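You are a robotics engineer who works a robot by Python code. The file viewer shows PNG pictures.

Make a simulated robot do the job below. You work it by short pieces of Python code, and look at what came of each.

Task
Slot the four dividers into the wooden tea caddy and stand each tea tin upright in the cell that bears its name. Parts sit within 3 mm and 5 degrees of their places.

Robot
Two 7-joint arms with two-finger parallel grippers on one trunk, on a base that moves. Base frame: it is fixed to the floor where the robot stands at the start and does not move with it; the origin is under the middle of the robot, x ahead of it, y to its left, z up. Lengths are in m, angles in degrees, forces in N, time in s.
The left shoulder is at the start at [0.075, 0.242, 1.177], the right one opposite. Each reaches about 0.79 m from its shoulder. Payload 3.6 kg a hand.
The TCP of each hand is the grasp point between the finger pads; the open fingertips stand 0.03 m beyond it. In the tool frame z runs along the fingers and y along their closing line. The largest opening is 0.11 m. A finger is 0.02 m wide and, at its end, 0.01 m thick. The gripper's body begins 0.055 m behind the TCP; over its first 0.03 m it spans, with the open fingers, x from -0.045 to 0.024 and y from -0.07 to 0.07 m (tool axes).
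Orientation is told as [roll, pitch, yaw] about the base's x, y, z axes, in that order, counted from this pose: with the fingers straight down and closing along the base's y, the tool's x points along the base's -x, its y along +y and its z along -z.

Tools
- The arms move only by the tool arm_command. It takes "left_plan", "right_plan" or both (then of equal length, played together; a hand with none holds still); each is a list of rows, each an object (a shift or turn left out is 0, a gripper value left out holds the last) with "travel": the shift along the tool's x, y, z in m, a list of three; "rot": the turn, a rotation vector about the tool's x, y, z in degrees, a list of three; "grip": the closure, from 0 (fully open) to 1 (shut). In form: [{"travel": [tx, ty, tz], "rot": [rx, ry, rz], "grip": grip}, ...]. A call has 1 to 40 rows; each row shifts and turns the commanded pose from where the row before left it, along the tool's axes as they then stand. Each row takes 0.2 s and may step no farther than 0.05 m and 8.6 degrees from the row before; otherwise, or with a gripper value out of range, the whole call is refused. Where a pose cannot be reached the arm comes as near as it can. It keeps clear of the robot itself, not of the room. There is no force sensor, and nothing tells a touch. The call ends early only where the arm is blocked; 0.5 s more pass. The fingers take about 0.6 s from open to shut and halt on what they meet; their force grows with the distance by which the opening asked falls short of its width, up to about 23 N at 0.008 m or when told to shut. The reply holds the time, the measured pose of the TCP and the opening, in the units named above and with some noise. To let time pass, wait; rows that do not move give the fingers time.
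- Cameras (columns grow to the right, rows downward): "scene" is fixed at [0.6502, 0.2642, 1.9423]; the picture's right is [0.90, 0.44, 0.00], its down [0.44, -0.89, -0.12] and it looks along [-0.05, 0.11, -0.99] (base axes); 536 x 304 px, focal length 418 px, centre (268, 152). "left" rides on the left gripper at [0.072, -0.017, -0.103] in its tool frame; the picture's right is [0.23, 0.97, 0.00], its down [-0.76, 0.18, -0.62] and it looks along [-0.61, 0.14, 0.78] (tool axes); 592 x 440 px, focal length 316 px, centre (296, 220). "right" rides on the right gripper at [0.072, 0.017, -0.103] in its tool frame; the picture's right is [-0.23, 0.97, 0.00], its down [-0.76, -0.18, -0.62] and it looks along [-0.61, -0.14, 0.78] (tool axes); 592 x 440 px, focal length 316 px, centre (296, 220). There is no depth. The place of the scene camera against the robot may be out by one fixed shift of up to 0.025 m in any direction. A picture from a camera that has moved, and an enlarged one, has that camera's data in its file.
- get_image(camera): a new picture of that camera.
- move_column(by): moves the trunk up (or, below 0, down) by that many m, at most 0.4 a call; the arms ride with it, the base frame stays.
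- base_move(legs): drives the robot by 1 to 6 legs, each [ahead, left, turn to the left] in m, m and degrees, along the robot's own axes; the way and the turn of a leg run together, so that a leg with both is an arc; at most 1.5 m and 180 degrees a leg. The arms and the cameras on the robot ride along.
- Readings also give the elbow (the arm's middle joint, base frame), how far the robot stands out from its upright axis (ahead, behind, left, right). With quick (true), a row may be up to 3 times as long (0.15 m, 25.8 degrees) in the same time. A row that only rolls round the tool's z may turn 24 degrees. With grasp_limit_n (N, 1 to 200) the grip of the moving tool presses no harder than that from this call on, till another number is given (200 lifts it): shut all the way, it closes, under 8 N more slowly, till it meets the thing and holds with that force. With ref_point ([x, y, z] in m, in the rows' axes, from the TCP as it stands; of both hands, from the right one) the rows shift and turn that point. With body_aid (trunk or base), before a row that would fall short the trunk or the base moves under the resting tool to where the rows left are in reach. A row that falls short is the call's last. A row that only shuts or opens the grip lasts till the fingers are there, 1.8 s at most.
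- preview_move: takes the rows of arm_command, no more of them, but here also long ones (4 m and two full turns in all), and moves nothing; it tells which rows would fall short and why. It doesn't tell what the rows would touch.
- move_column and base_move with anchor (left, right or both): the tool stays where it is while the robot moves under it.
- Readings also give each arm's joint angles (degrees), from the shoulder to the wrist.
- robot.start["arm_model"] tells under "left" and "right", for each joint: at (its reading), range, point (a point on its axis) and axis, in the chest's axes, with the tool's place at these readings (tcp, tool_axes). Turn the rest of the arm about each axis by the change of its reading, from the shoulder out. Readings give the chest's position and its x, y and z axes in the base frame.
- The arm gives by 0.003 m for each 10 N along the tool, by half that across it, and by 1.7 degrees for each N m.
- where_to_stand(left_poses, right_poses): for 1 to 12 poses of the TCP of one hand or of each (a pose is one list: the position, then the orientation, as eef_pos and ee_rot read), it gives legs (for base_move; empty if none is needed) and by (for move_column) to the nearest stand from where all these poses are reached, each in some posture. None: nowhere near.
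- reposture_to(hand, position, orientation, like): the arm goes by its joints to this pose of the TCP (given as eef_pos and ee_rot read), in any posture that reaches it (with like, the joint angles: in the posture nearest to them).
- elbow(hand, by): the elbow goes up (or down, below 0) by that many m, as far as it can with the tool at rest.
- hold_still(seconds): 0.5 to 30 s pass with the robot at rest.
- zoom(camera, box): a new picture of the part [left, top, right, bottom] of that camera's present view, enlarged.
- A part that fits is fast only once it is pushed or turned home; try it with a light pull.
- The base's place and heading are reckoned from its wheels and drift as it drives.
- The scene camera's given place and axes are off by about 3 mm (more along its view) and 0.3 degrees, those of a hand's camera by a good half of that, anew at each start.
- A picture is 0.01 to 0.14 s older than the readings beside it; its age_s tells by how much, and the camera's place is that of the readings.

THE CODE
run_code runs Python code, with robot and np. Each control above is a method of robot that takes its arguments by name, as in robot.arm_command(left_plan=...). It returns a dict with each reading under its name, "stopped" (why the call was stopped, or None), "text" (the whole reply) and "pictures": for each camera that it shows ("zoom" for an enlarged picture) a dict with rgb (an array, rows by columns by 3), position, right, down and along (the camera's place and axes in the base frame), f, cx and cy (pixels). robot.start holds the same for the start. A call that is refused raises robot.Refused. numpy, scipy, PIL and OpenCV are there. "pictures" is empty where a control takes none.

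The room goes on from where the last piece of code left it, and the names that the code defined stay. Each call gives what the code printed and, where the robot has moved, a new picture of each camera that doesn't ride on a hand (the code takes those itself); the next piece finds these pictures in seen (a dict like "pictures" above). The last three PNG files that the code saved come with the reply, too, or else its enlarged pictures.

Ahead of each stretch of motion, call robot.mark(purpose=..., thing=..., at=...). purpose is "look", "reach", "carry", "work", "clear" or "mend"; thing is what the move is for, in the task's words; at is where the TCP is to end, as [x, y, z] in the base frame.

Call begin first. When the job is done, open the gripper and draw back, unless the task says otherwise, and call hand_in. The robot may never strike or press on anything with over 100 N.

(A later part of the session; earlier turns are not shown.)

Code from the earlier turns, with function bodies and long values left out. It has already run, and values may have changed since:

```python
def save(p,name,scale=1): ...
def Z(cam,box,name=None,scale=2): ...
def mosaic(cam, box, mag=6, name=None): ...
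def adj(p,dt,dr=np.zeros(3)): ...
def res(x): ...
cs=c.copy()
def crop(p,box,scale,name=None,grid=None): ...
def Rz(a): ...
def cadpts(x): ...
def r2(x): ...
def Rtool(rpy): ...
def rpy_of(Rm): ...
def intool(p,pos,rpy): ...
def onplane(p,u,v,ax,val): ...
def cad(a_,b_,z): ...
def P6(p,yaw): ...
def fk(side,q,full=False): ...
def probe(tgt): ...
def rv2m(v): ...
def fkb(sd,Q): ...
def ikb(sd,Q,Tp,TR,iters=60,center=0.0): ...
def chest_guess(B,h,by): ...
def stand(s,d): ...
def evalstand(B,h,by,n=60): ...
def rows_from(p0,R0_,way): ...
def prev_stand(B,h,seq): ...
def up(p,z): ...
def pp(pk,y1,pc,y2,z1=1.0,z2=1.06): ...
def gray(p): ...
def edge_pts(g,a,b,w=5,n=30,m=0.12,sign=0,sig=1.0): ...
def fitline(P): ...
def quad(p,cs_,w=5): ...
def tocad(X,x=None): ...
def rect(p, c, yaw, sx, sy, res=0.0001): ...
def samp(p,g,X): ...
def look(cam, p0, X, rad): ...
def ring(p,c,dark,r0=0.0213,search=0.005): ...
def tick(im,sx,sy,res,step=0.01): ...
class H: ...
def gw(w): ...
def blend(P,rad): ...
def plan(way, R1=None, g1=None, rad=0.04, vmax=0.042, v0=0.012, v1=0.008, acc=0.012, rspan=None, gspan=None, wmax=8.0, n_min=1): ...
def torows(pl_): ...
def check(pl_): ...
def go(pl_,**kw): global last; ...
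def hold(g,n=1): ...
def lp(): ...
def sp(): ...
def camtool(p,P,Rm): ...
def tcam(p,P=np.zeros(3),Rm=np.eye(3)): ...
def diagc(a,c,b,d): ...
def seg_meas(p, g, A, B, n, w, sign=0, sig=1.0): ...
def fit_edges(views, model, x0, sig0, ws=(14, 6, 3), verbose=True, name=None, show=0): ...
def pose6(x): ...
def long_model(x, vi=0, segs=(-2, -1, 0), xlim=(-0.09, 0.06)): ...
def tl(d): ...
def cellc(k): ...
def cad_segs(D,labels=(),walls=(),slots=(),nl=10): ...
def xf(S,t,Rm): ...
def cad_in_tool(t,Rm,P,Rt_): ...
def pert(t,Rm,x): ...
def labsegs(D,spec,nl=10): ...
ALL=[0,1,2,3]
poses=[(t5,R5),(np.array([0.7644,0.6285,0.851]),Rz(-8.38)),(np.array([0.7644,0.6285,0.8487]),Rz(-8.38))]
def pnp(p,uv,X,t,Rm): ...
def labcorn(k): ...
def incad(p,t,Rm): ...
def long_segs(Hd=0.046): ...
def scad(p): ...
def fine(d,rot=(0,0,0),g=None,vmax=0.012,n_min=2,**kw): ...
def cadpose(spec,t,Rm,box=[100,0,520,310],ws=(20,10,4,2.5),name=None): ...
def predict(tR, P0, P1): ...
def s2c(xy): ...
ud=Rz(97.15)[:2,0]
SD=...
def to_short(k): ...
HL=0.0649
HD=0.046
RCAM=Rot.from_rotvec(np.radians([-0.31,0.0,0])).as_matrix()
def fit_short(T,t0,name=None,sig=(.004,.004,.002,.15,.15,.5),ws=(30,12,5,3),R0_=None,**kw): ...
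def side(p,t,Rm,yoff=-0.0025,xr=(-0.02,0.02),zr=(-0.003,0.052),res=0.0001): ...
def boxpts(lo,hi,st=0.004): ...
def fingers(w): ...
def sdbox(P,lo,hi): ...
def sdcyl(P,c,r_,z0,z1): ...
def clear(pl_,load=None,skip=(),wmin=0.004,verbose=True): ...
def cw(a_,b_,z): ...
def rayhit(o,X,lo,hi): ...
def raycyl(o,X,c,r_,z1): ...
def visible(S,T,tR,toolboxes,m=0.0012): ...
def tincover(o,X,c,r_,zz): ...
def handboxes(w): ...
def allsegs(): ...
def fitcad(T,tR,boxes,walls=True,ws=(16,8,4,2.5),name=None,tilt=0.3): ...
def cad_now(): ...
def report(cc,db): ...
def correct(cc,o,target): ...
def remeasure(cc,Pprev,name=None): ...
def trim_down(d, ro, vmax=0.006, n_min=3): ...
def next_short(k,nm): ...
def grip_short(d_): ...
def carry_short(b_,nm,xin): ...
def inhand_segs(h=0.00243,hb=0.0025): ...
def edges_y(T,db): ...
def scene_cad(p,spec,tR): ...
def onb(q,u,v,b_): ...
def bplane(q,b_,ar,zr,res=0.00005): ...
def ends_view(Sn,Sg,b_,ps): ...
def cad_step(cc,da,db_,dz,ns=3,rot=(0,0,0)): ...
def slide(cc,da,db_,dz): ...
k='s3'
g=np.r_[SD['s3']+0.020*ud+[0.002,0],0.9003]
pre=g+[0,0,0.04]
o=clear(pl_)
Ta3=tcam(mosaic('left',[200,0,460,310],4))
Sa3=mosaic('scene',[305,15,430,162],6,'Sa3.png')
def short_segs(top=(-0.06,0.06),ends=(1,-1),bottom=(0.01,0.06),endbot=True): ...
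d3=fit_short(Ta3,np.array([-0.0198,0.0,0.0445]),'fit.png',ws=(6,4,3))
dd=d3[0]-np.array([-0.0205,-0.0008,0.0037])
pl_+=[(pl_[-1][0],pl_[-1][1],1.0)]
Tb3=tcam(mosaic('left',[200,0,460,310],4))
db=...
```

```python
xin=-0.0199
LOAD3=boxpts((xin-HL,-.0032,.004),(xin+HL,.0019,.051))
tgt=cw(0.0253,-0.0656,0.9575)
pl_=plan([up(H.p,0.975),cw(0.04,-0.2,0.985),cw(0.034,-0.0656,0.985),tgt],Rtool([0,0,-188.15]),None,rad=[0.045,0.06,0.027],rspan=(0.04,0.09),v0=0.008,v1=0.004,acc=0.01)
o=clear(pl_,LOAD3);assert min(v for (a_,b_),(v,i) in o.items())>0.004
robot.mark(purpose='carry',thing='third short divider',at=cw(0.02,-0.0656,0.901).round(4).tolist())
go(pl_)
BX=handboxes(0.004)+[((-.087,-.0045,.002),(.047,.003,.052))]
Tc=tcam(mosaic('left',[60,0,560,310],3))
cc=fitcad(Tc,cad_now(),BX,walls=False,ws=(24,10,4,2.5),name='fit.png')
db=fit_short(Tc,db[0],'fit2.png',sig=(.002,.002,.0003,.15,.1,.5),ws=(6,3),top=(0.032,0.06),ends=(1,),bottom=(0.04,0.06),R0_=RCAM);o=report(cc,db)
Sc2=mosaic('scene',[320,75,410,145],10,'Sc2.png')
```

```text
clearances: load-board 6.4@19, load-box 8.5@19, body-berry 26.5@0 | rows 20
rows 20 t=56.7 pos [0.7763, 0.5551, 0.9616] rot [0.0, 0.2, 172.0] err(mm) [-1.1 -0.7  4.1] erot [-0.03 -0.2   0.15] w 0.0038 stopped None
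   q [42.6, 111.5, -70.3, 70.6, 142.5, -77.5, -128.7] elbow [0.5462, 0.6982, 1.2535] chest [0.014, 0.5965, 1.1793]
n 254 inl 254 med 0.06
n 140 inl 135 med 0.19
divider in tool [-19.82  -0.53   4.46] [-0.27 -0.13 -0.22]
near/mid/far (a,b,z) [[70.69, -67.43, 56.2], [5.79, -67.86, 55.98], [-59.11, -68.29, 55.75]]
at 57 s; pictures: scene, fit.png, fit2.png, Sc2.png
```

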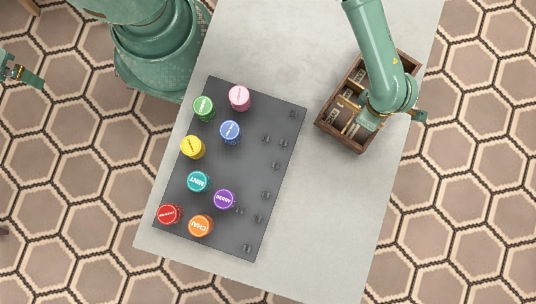

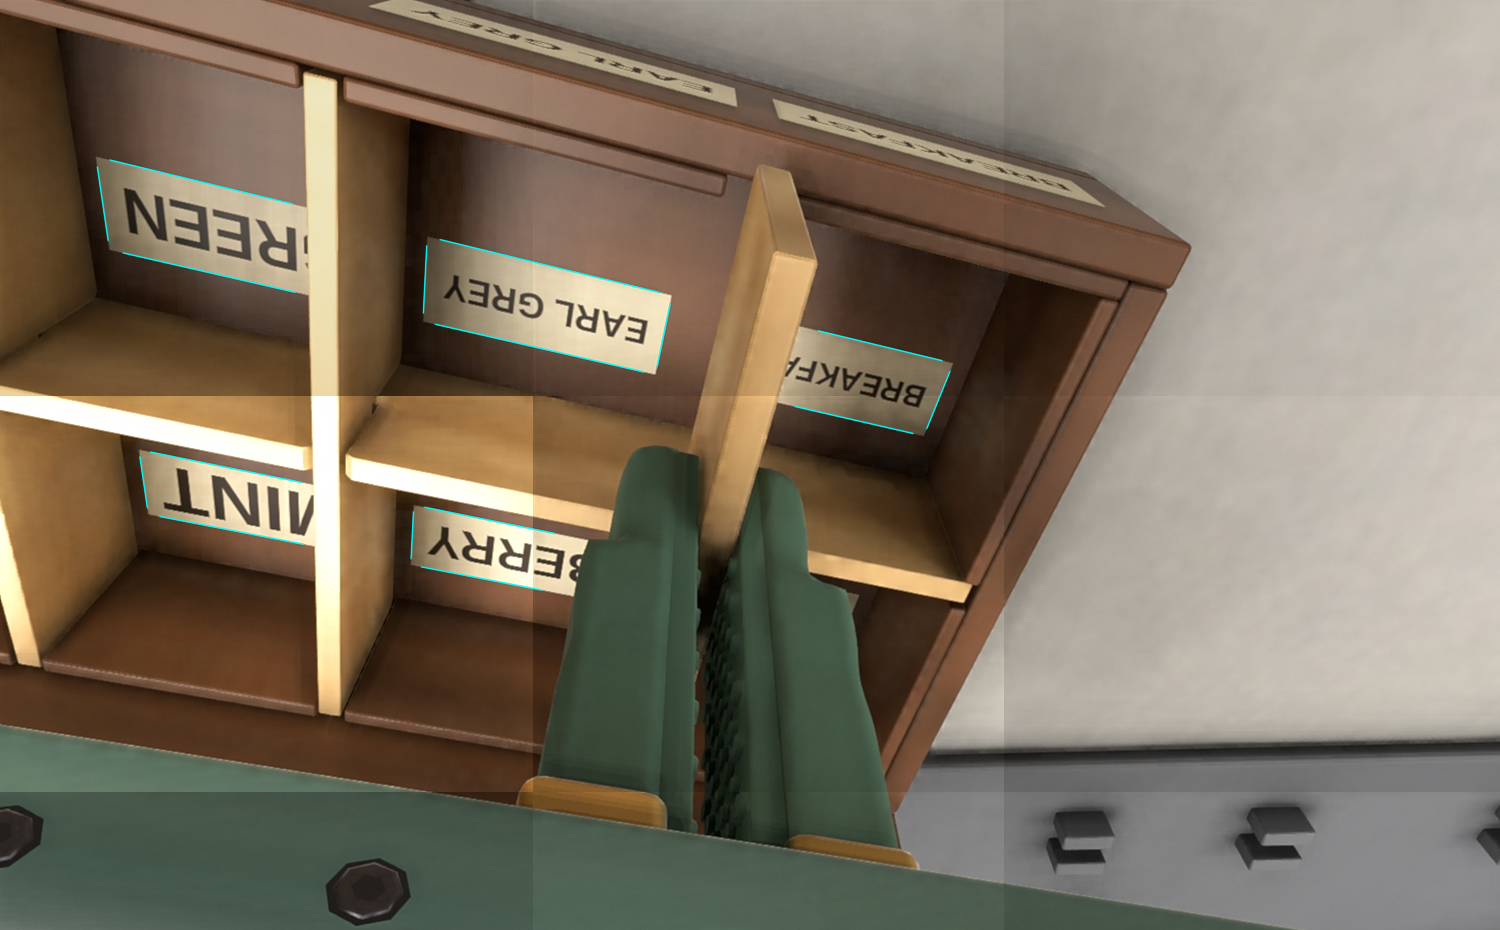

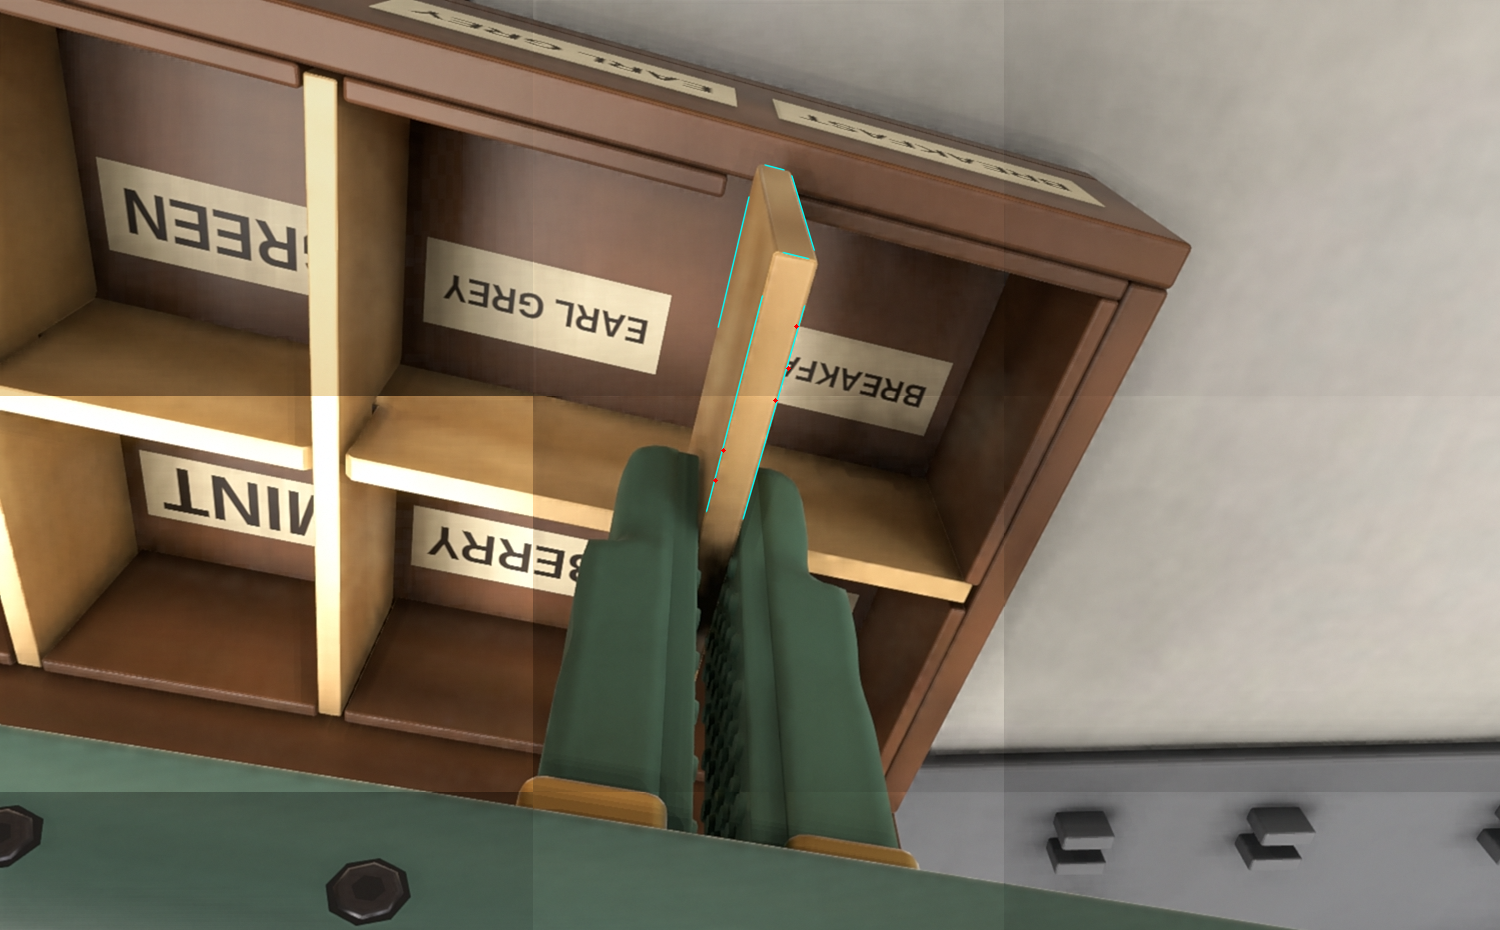

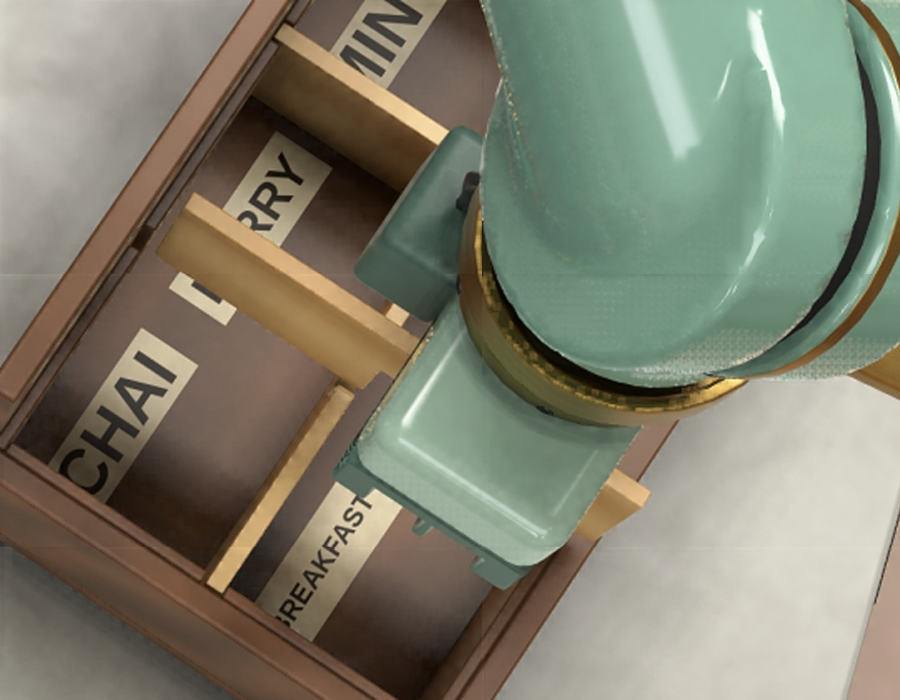

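```python
Tz=tcam(mosaic('left',[270,30,360,200],6))
dbz=fit_short(Tz,db[0],None,sig=(.002,.002,.0003,.15,.1,.5),ws=(8,4),top=(0.03,0.06),ends=(1,),bottom=(0.04,0.06),R0_=RCAM);report(cc,dbz)
db=(np.array([-0.0198,-0.00072,0.0043]),rv2m(np.radians([-0.28,-0.05,0.0])));o=report(cc,db)
Sn=Z('scene',[330,89,350,105]);Sg=Z('scene',[371,116,391,132])
def ends_view(Sn,Sg,b_,ps,sh=0):
    qn=incad(adj(Sn,cs[0,:3],cs[0,3:]),*ps);qg=incad(adj(Sg,cs[0,:3],cs[0,3:]),*ps)
    save(np.hstack([bplane(qn,b_,(-0.075+sh,-0.05+sh),(0.03,0.125)),bplane(qg,b_,(0.05+sh,0.075+sh),(0.03,0.125))]),'ends.png')
ps3=scene_cad(Sa3,{'berry':ALL,'earl':ALL,'chai':[3],'break':[3]},poses[2])
ends_view(Sn,Sg,o[1,1]-0.0025,ps3,0.004)
Vc=incad(Tc,*cc);save(tick(rect(Vc,[0,-0.065,0.046],90,0.08,0.01,0.0001),0.08,0.01,0.0001),'dv.png')
```

```text
n 140 inl 117 med 0.49
divider in tool [-19.69  -0.68   3.76] [-0.33 -0.19 -0.18]
near/mid/far (a,b,z) [[70.77, -67.37, 56.84], [5.87, -67.75, 56.67], [-59.03, -68.14, 56.51]]
near/mid/far (a,b,z) [[70.77, -67.49, 56.45], [5.87, -67.67, 56.13], [-59.03, -67.85, 55.82]]
n 140 inl 140 med 0.05
caddy moved [-0.3197 -0.0198] 0.10739526263823787
at 57 s; pictures: ends.png, dv.png
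```

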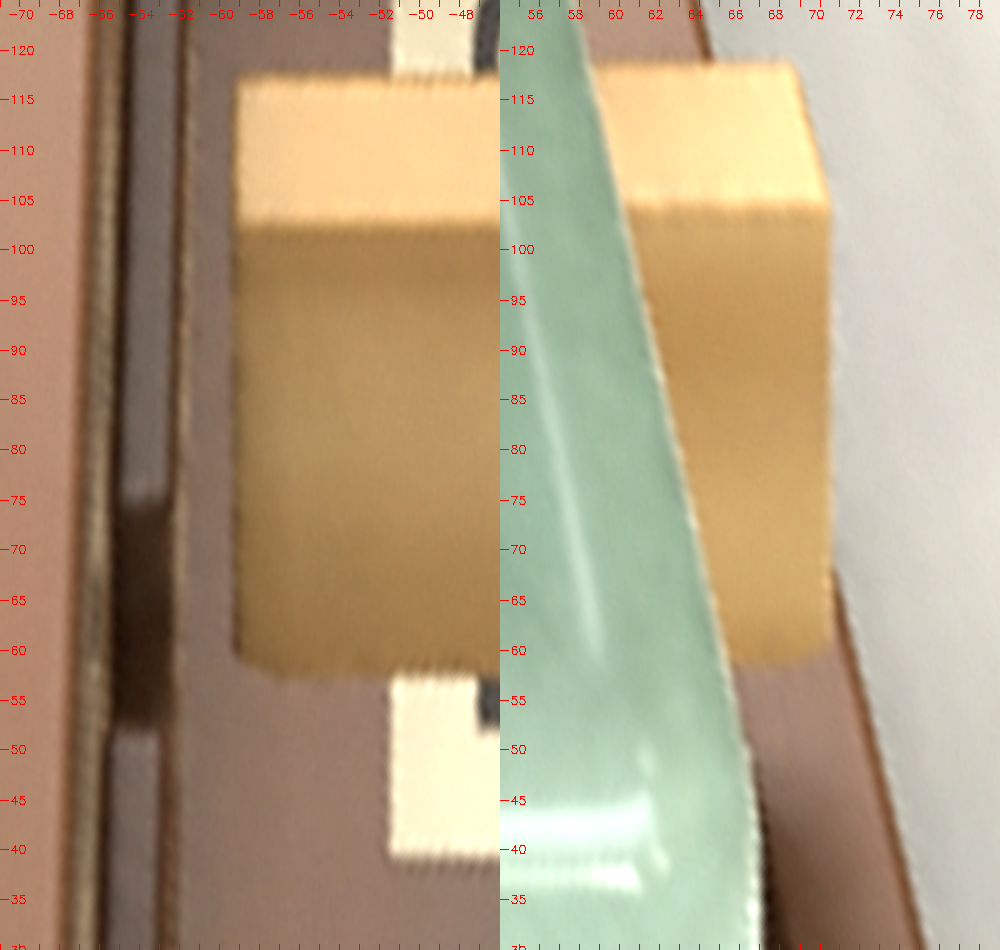

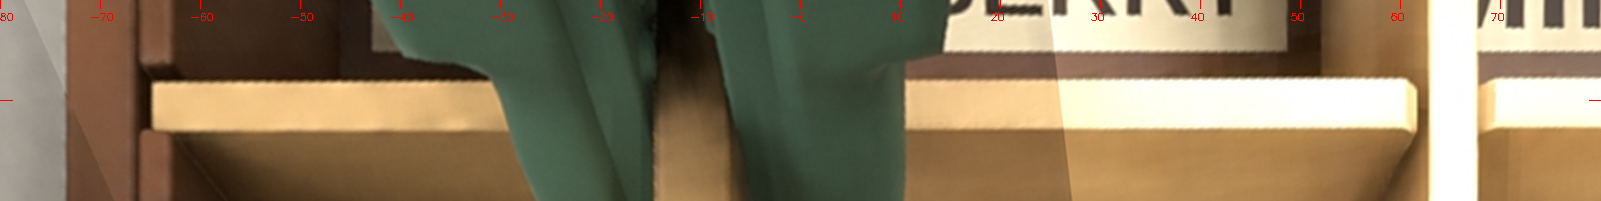

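```python
def align(cc,db,target,gain=1.0):
    # new tool pose that brings the divider's bottom middle to target (caddy axes), square to the caddy
    Xb=db[0]+db[1]@np.array([0,0,HD]);ex=cc[1].T@db[1][:,0];ex=ex*np.sign(ex[0])
    w=cc[1]@np.cross(ex,[1,0,0])*gain;dR=rv2m(w)
    cur=cc[1].T@(Xb-cc[0]);t_=np.array(target,float);t_[:2]=cur[:2]+gain*(t_[:2]-cur[:2])
    d=cc[0]+cc[1]@t_-dR@Xb;return d,np.degrees(w)
d,ro=align(cc,db,[0.0005,-0.06485,0.0497]);print(d*1000,ro)
Pprev=(H.p.copy(),H.R.copy())
r=go(fine(d,ro,n_min=3))
Tc,cc=remeasure(cc,Pprev,'Lc.png');o=report(cc,db)
Sn=Z('scene',[330,88,350,104]);Sg=Z('scene',[370,115,390,131]);ends_view(Sn,Sg,o[1,1]-0.0025,ps3)
```

```text
[-5.1587 -2.7471  6.5145] [-0.0001 -0.2764  0.1602]
rows 3 t=57.6 pos [0.7717, 0.5591, 0.9539] rot [0.3, -0.3, 172.0] err(mm) [-1.  -0.1  2.9] erot [-0.29  0.07  0.31] w 0.0038 stopped None
   q [43.3, 111.7, -72.4, 71.6, 142.9, -75.8, -129.7] elbow [0.5454, 0.7032, 1.253] chest [0.0142, 0.5964, 1.1793]
n 254 inl 254 med 0.06
near/mid/far (a,b,z) [[65.61, -65.2, 48.68], [0.71, -65.32, 48.86], [-64.19, -65.44, 49.04]]
at 58 s; pictures: scene, Lc.png, ends.png
```

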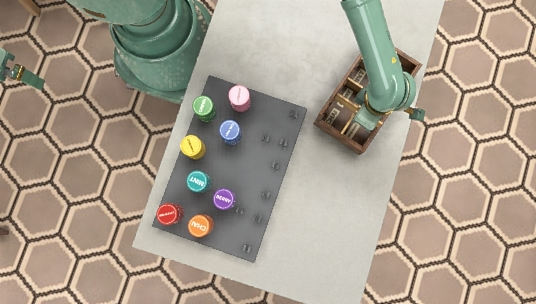

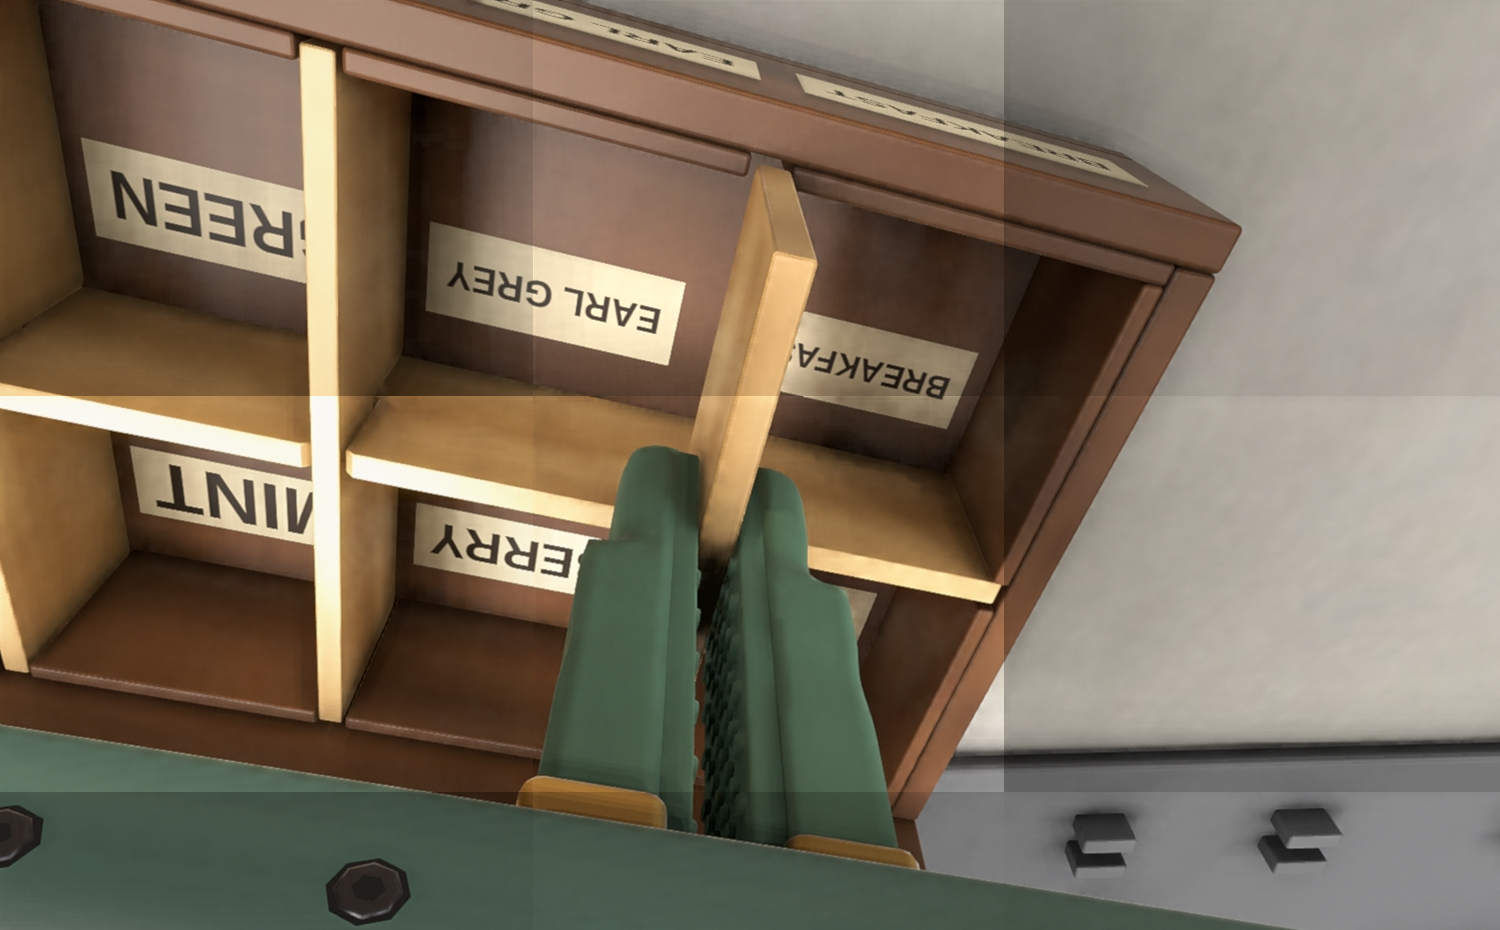

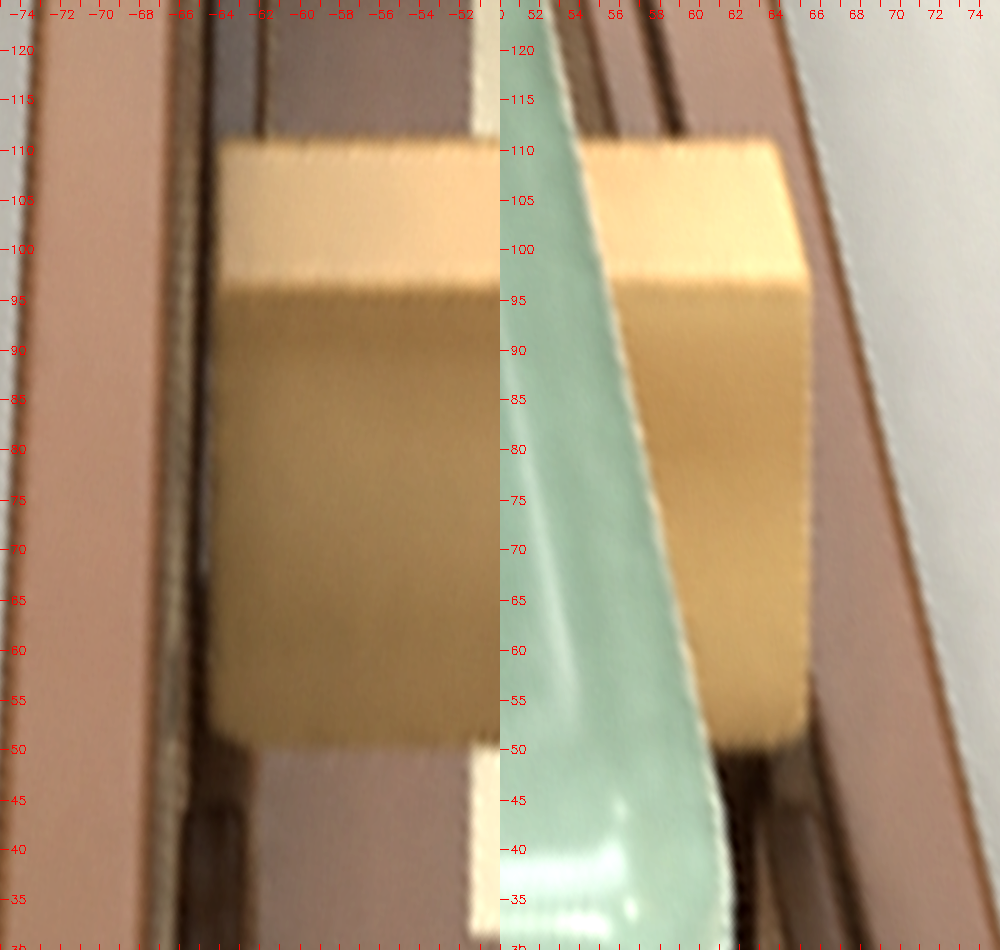

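```python
Pprev=(H.p.copy(),H.R.copy())
r=go(cad_step(cc,-0.0001,0.0007,-0.008,3,rot=(0,0,0.05)))
Tc,cc=remeasure(cc,Pprev,'Lc.png');o=report(cc,db)
Sn=Z('scene',[330,88,350,104]);Sg=Z('scene',[370,115,390,131]);ends_view(Sn,Sg,o[1,1]-0.0025,ps3)
```

```text
rows 4 t=58.7 pos [0.7713, 0.5613, 0.9494] rot [0.4, 0.1, 172.1] err(mm) [-1.3  1.4  6.4] erot [-0.45 -0.32  0.46] w 0.0038 stopped None
   q [43.5, 111.5, -73.4, 71.9, 142.2, -74.3, -130.0] elbow [0.5483, 0.7007, 1.2537] chest [0.0139, 0.5982, 1.1791]
n 225 inl 225 med 0.05
near/mid/far (a,b,z) [[65.49, -64.23, 44.46], [0.59, -64.43, 44.05], [-64.31, -64.62, 43.65]]
at 59 s; pictures: scene, Lc.png, ends.png
```

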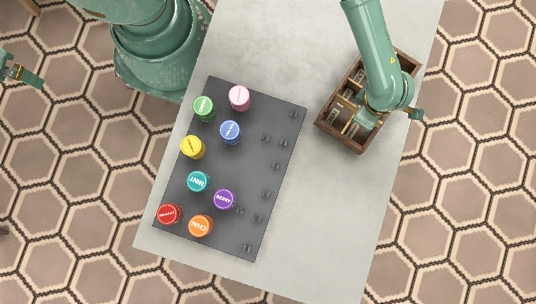

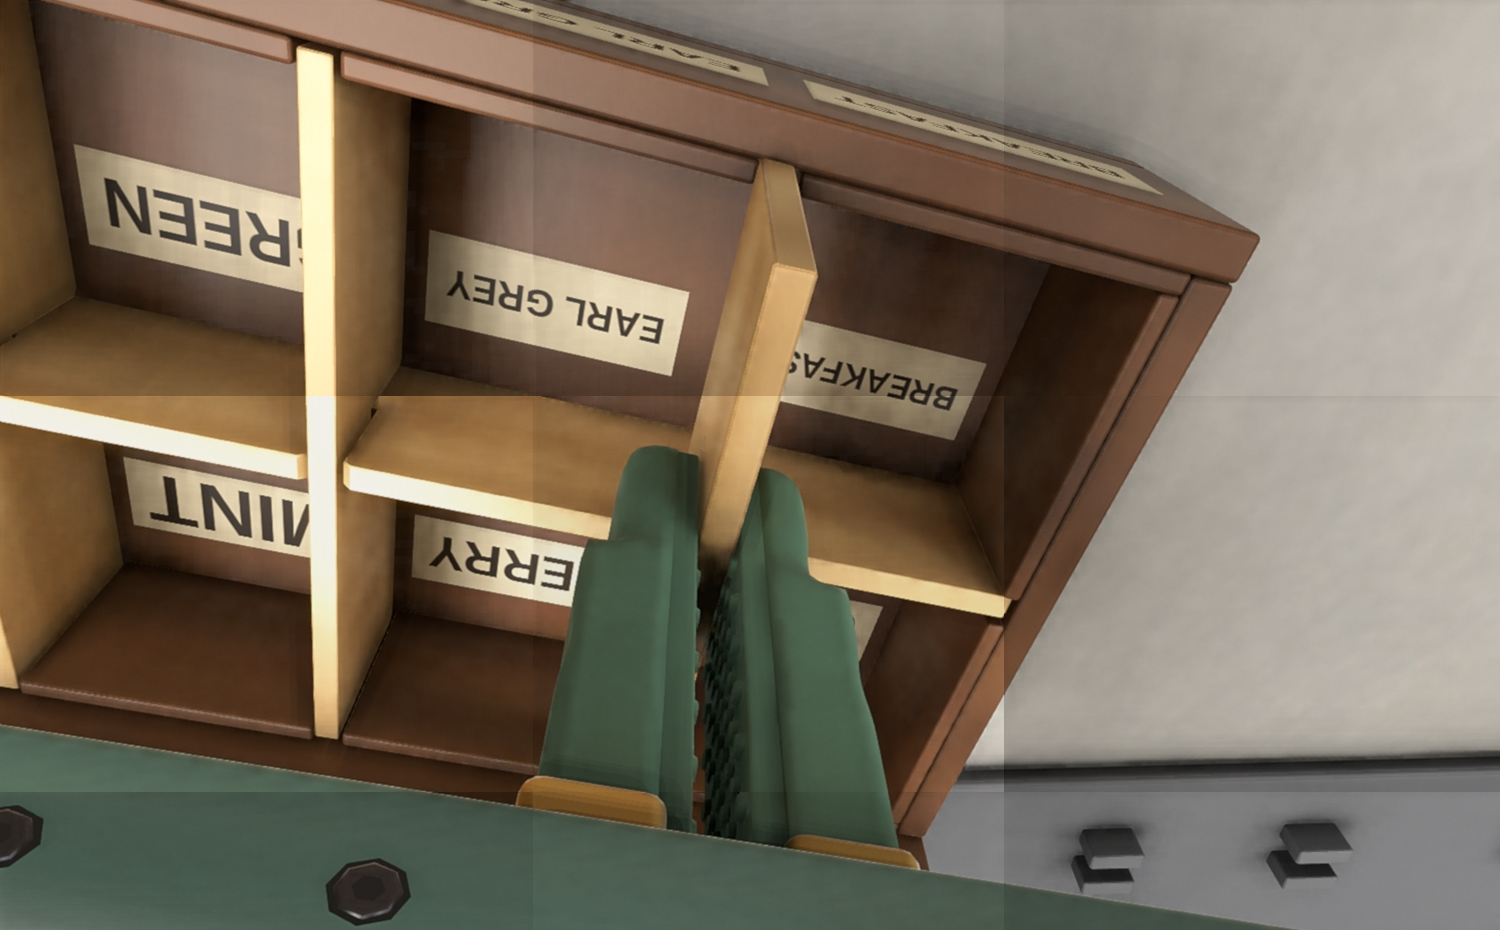

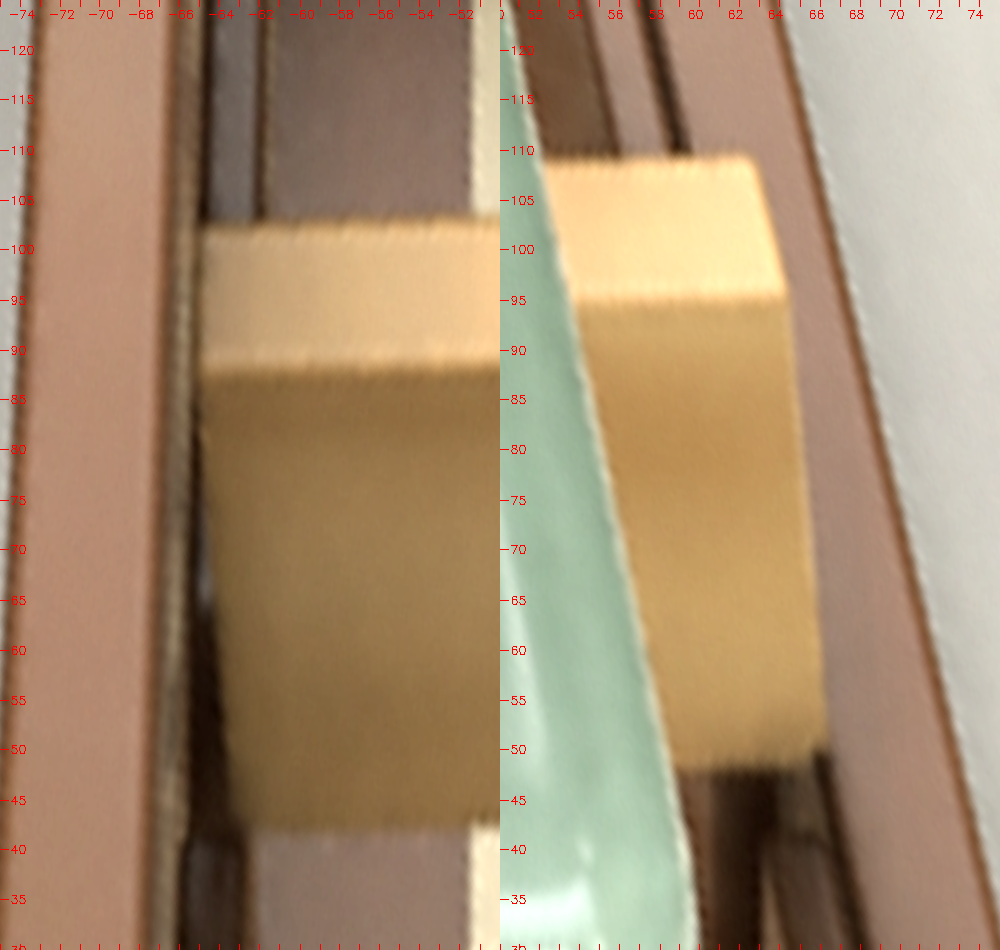

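```python
Rc=H.R@cc[1];pn=H.p+Rc@np.array([-0.0004,-0.0009,0.0025])
robot.mark(purpose='mend',thing='third short divider',at=pn.round(4).tolist())
Pprev=(H.p.copy(),H.R.copy())
r=go([(H.p+Rc@np.array([0,-0.0002,0.0022]),H.R,H.g),(pn,H.R,H.g)])
Tc,cc=remeasure(cc,Pprev,'Lc.png')
def refit_pitch(db0,pitch):
    Tz=tcam(mosaic('left',[270,30,360,200],6))
    piv=np.array([0,0,0.015]);dR=rv2m(np.radians([0,pitch,0]));t0=piv+dR@(db0[0]-piv)
    return fit_short(Tz,t0,None,sig=(.001,.0002,.0003,.05,1,.03),ws=(10,5,3),top=(0.03,0.06),ends=(1,),bottom=(0.04,0.06),R0_=dR@db0[1])
db0=db
db=refit_pitch(db0,1.9);o=report(cc,db)
Sn=Z('scene',[330,88,350,104]);Sg=Z('scene',[370,115,390,131]);ends_view(Sn,Sg,o[1,1]-0.0025,ps3)
```

```text
rows 2 t=59.4 pos [0.7717, 0.561, 0.9495] rot [0.1, 0.1, 172.0] err(mm) [-0.4  1.9  4. ] erot [-0.15 -0.36  0.36] w 0.0038 stopped None
   q [43.4, 111.5, -73.1, 71.8, 142.2, -74.7, -129.7] elbow [0.5458, 0.7005, 1.2525] chest [0.0135, 0.5984, 1.1782]
n 225 inl 225 med 0.04
n 140 inl 122 med 0.33
divider in tool [-20.06  -0.94   3.35] [-0.38  2.13 -0.02]
near/mid/far (a,b,z) [[67.16, -64.13, 47.9], [2.31, -64.38, 45.26], [-62.53, -64.64, 42.63]]
at 59 s; pictures: scene, Lc.png, ends.png
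```

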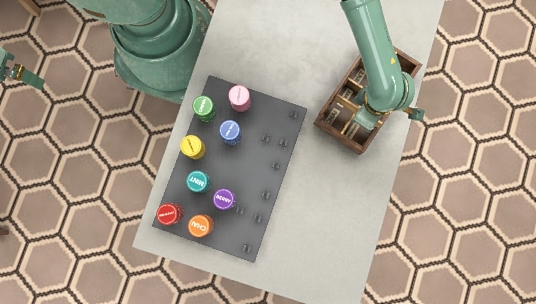

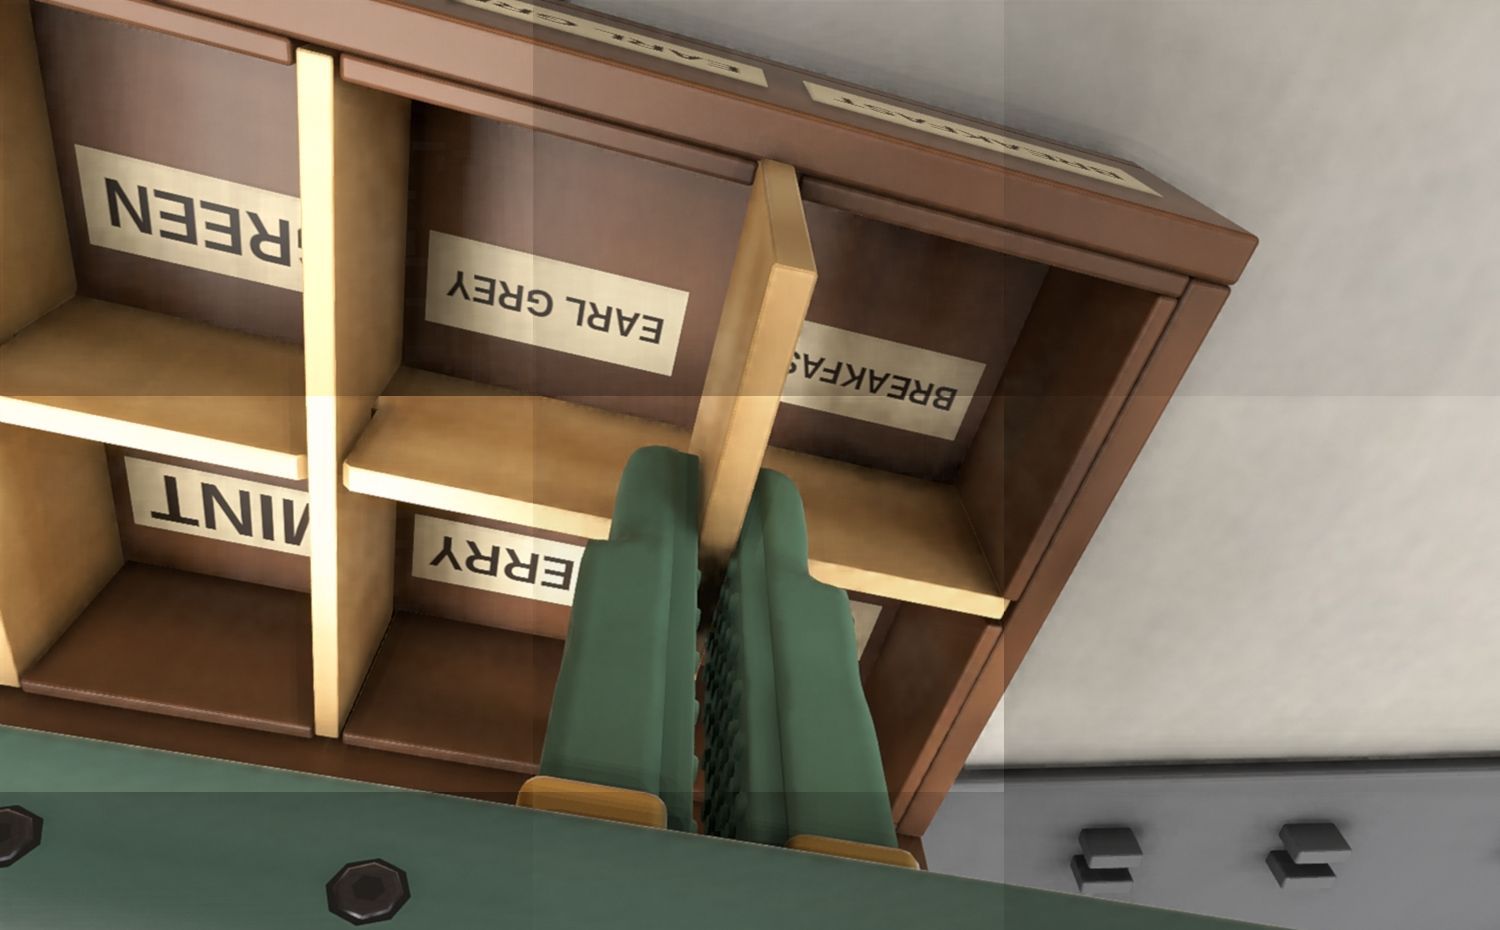

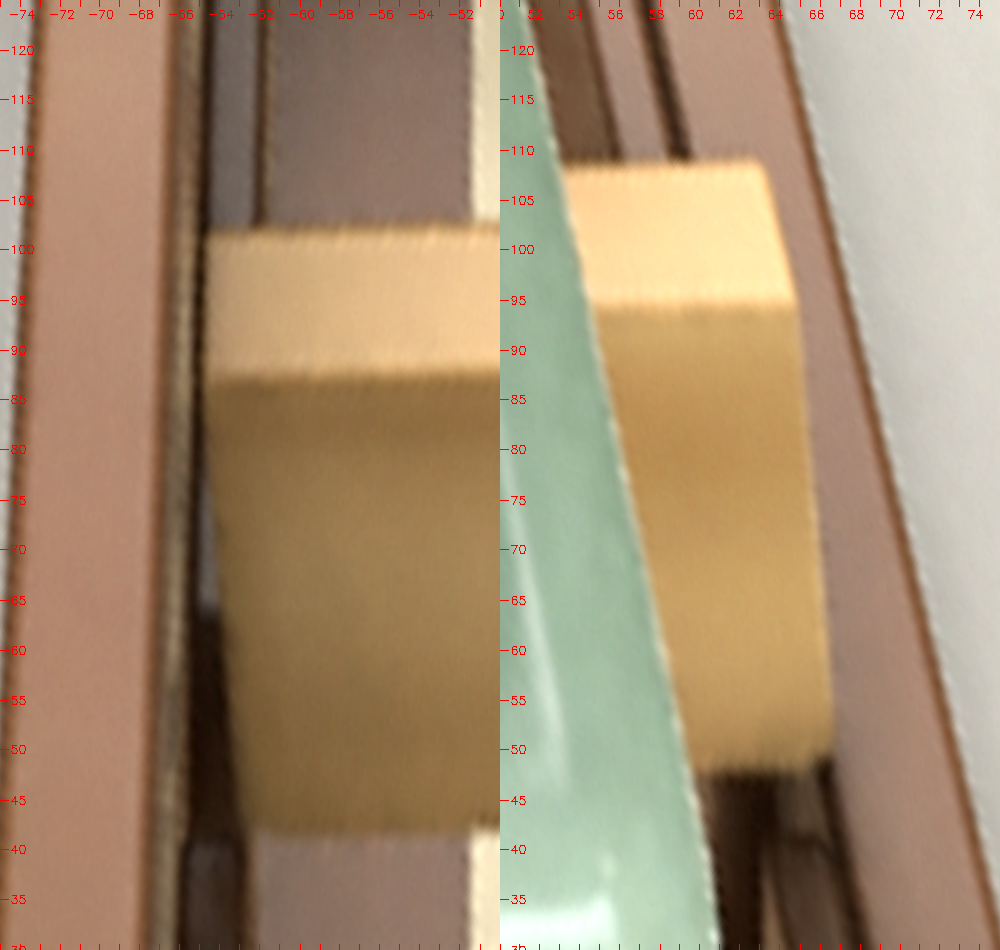

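```python
db=(db[0]+[0,0.0001,0.0004],db[1])
d,ro=align(cc,db,[0.00075,-0.0648,0.0500]);print(d*1000,ro)
pl_=fine(d,ro,vmax=0.004,n_min=3)
pl_[0]=(pl_[0][0]+[0,0,0.0012],pl_[0][1],pl_[0][2])
Pprev=(H.p.copy(),H.R.copy())
r=go(pl_)
Tc,cc=remeasure(cc,Pprev,'Lc.png');o=report(cc,db)
Sn=Z('scene',[330,88,350,104]);Sg=Z('scene',[370,115,390,131]);ends_view(Sn,Sg,o[1,1]-0.0025,ps3)
```

```text
[ 0.4542  0.3904 -4.356 ] [ 0.0073 -2.3266  0.2306]
rows 3 t=60.5 pos [0.7723, 0.5587, 0.9509] rot [0.1, -2.4, 171.5] err(mm) [-0.3  0.1  1.1] erot [-0.13 -0.19  0.1 ] w 0.0038 stopped None
   q [43.0, 110.1, -71.4, 68.7, 144.9, -79.8, -129.8] elbow [0.55, 0.696, 1.2476] chest [0.014, 0.5983, 1.1782]
n 221 inl 221 med 0.05
near/mid/far (a,b,z) [[65.44, -66.14, 48.87], [0.54, -65.9, 49.04], [-64.36, -65.66, 49.21]]
at 60 s; pictures: scene, Lc.png, ends.png
```

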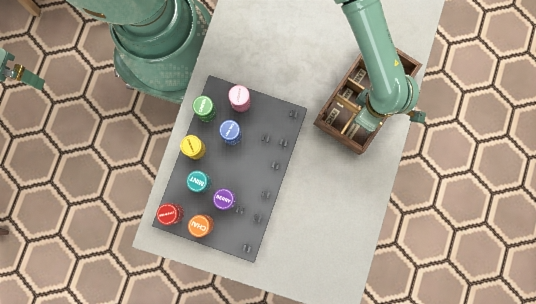

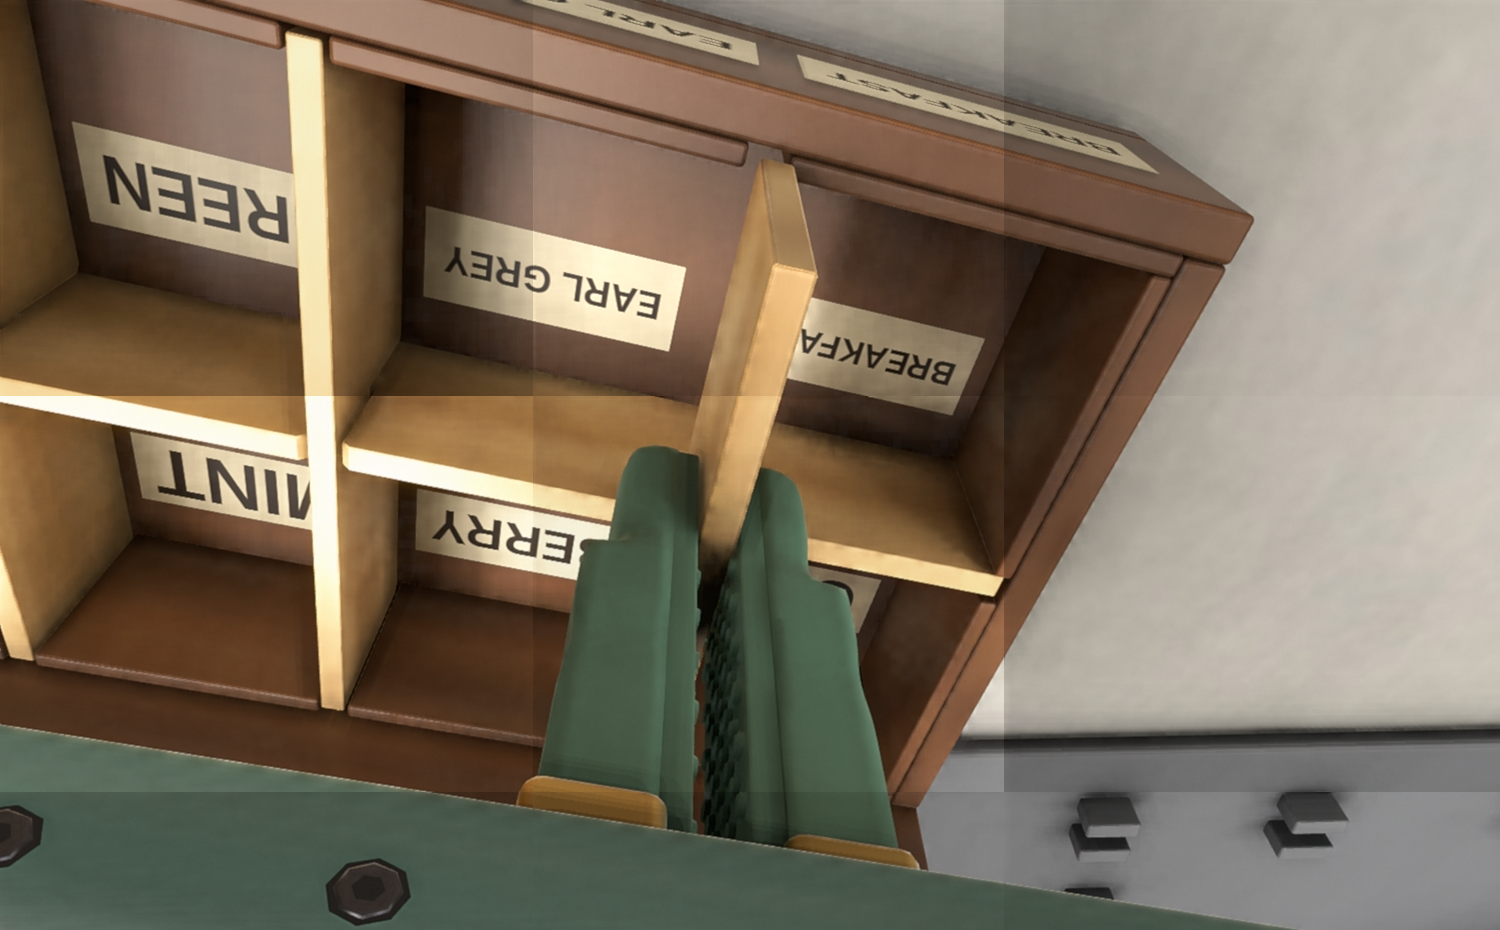

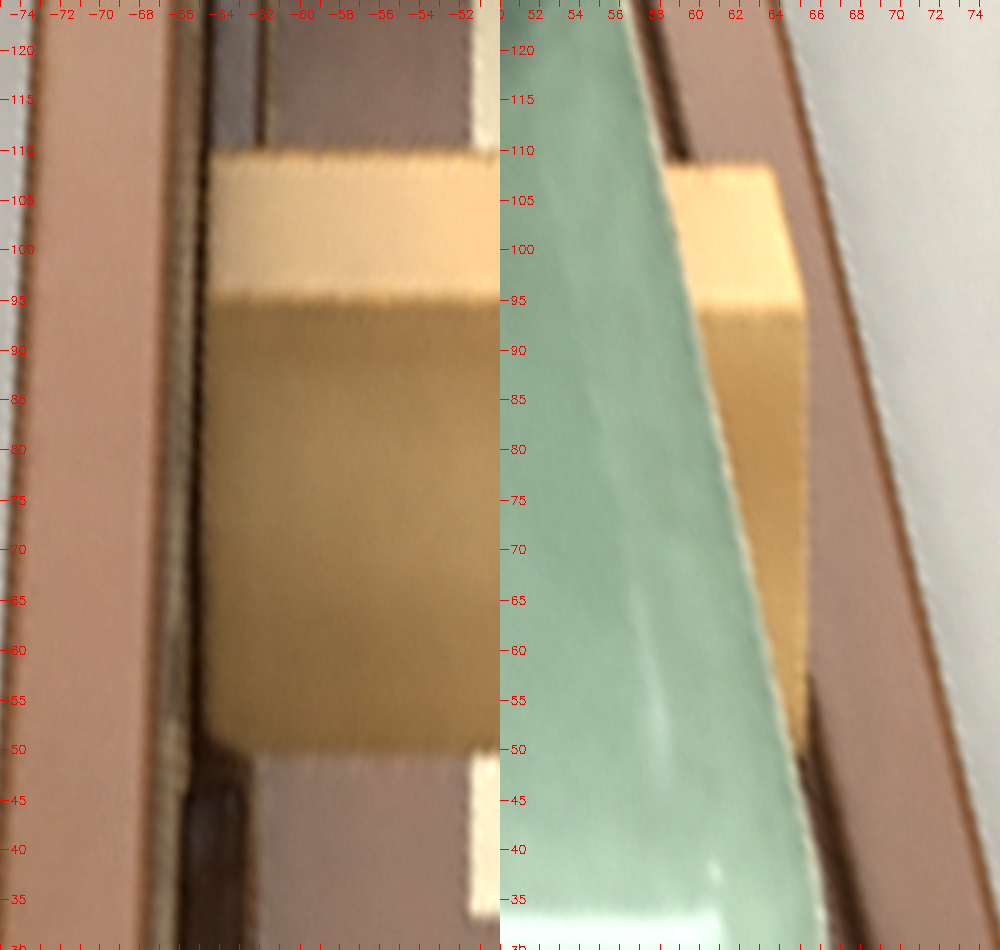

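```python
robot.mark(purpose='carry',thing='third short divider',at=(H.p-[0,0,0.05]).round(4).tolist())
d,ro=align(cc,db,[0.0004,-0.06505,0.0481],gain=0.95);ro[:2]=0;print(d*1000,ro)
Pprev=(H.p.copy(),H.R.copy())
r=go(fine(d,ro,n_min=1))
Tc,cc=remeasure(cc,Pprev);o=report(cc,db)
if np.abs(o[:,1]+0.065).max()<0.00045 and abs(o[1,0]-0.0004)<0.0006:
    Pprev=(H.p.copy(),H.R.copy())
    r=go(cad_step(cc,0,0,-0.006,3)[1:])
    Tc,cc=remeasure(cc,Pprev,'Lc.png');o=report(cc,db)
Sn=Z('scene',[330,88,350,104]);Sg=Z('scene',[370,115,390,131]);ends_view(Sn,Sg,o[1,1]-0.0025,ps3)
```

```text
[-0.2181 -0.8728  0.9064] [ 0.      0.     -0.1993]
rows 1 t=61.2 pos [0.7736, 0.559, 0.9512] rot [0.1, -2.4, 171.4] err(mm) [ 1.2 -0.5  2.3] erot [-0.14 -0.18 -0.2 ] w 0.0038 stopped None
   q [43.2, 110.1, -71.8, 68.8, 144.9, -79.5, -130.1] elbow [0.5477, 0.6942, 1.2475] chest [0.014, 0.5983, 1.1782]
n 221 inl 221 med 0.04
near/mid/far (a,b,z) [[65.2, -65.07, 47.66], [0.3, -64.79, 47.82], [-64.6, -64.52, 47.98]]
at 61 s; pictures: scene, ends.png
```

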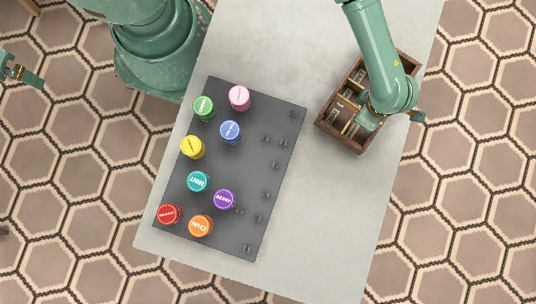

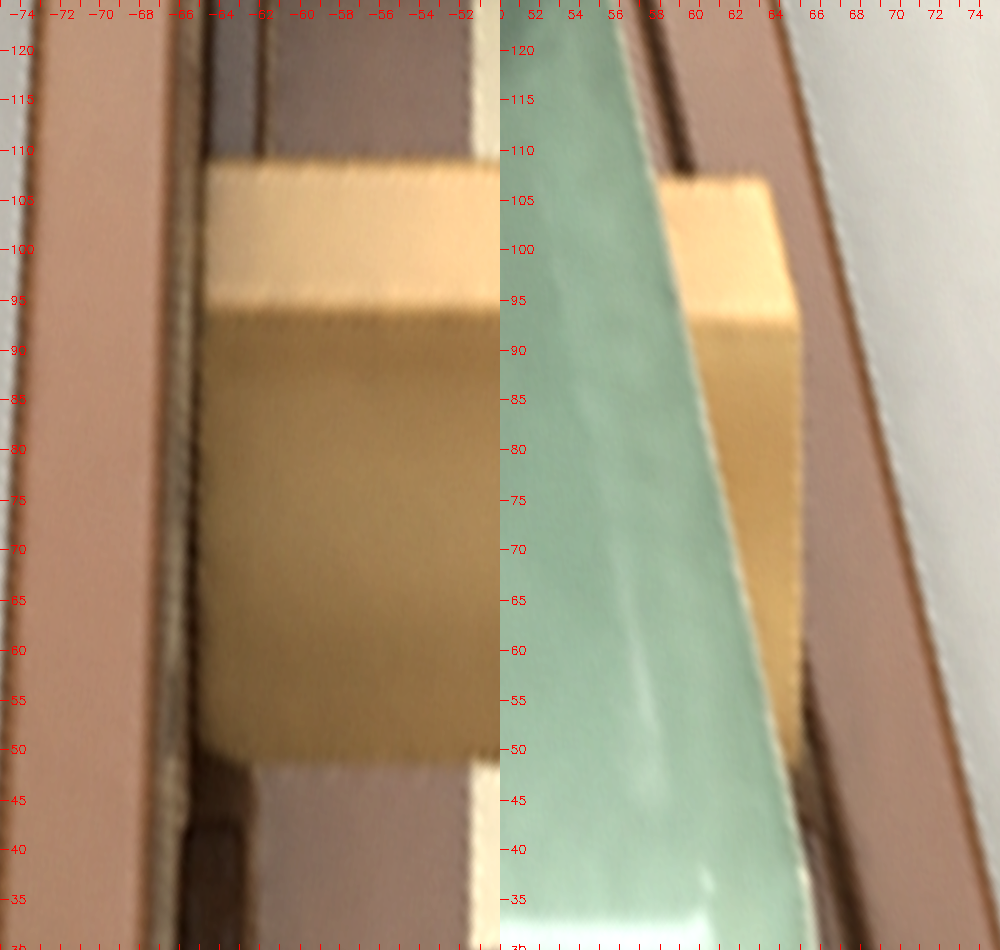

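```python
Pprev=(H.p.copy(),H.R.copy())
r=go(cad_step(cc,0.0001,-0.00018,-0.006,3,rot=(0,0,-0.08))[1:])
Tc,cc=remeasure(cc,Pprev,'Lc.png');o=report(cc,db)
Sn=Z('scene',[330,88,350,104]);Sg=Z('scene',[370,115,390,131]);ends_view(Sn,Sg,o[1,1]-0.0025,ps3)
```

```text
rows 3 t=62.1 pos [0.7743, 0.5594, 0.9469] rot [0.0, -2.8, 171.5] err(mm) [1.8 0.1 4. ] erot [ 0.02  0.2  -0.19] w 0.0038 stopped None
   q [43.2, 109.3, -72.1, 67.8, 145.1, -79.7, -130.5] elbow [0.5532, 0.6946, 1.2452] chest [0.0139, 0.5983, 1.1782]
n 218 inl 218 med 0.04
near/mid/far (a,b,z) [[65.6, -65.19, 42.76], [0.71, -64.88, 43.33], [-64.19, -64.57, 43.9]]
at 62 s; pictures: scene, Lc.png, ends.png
```

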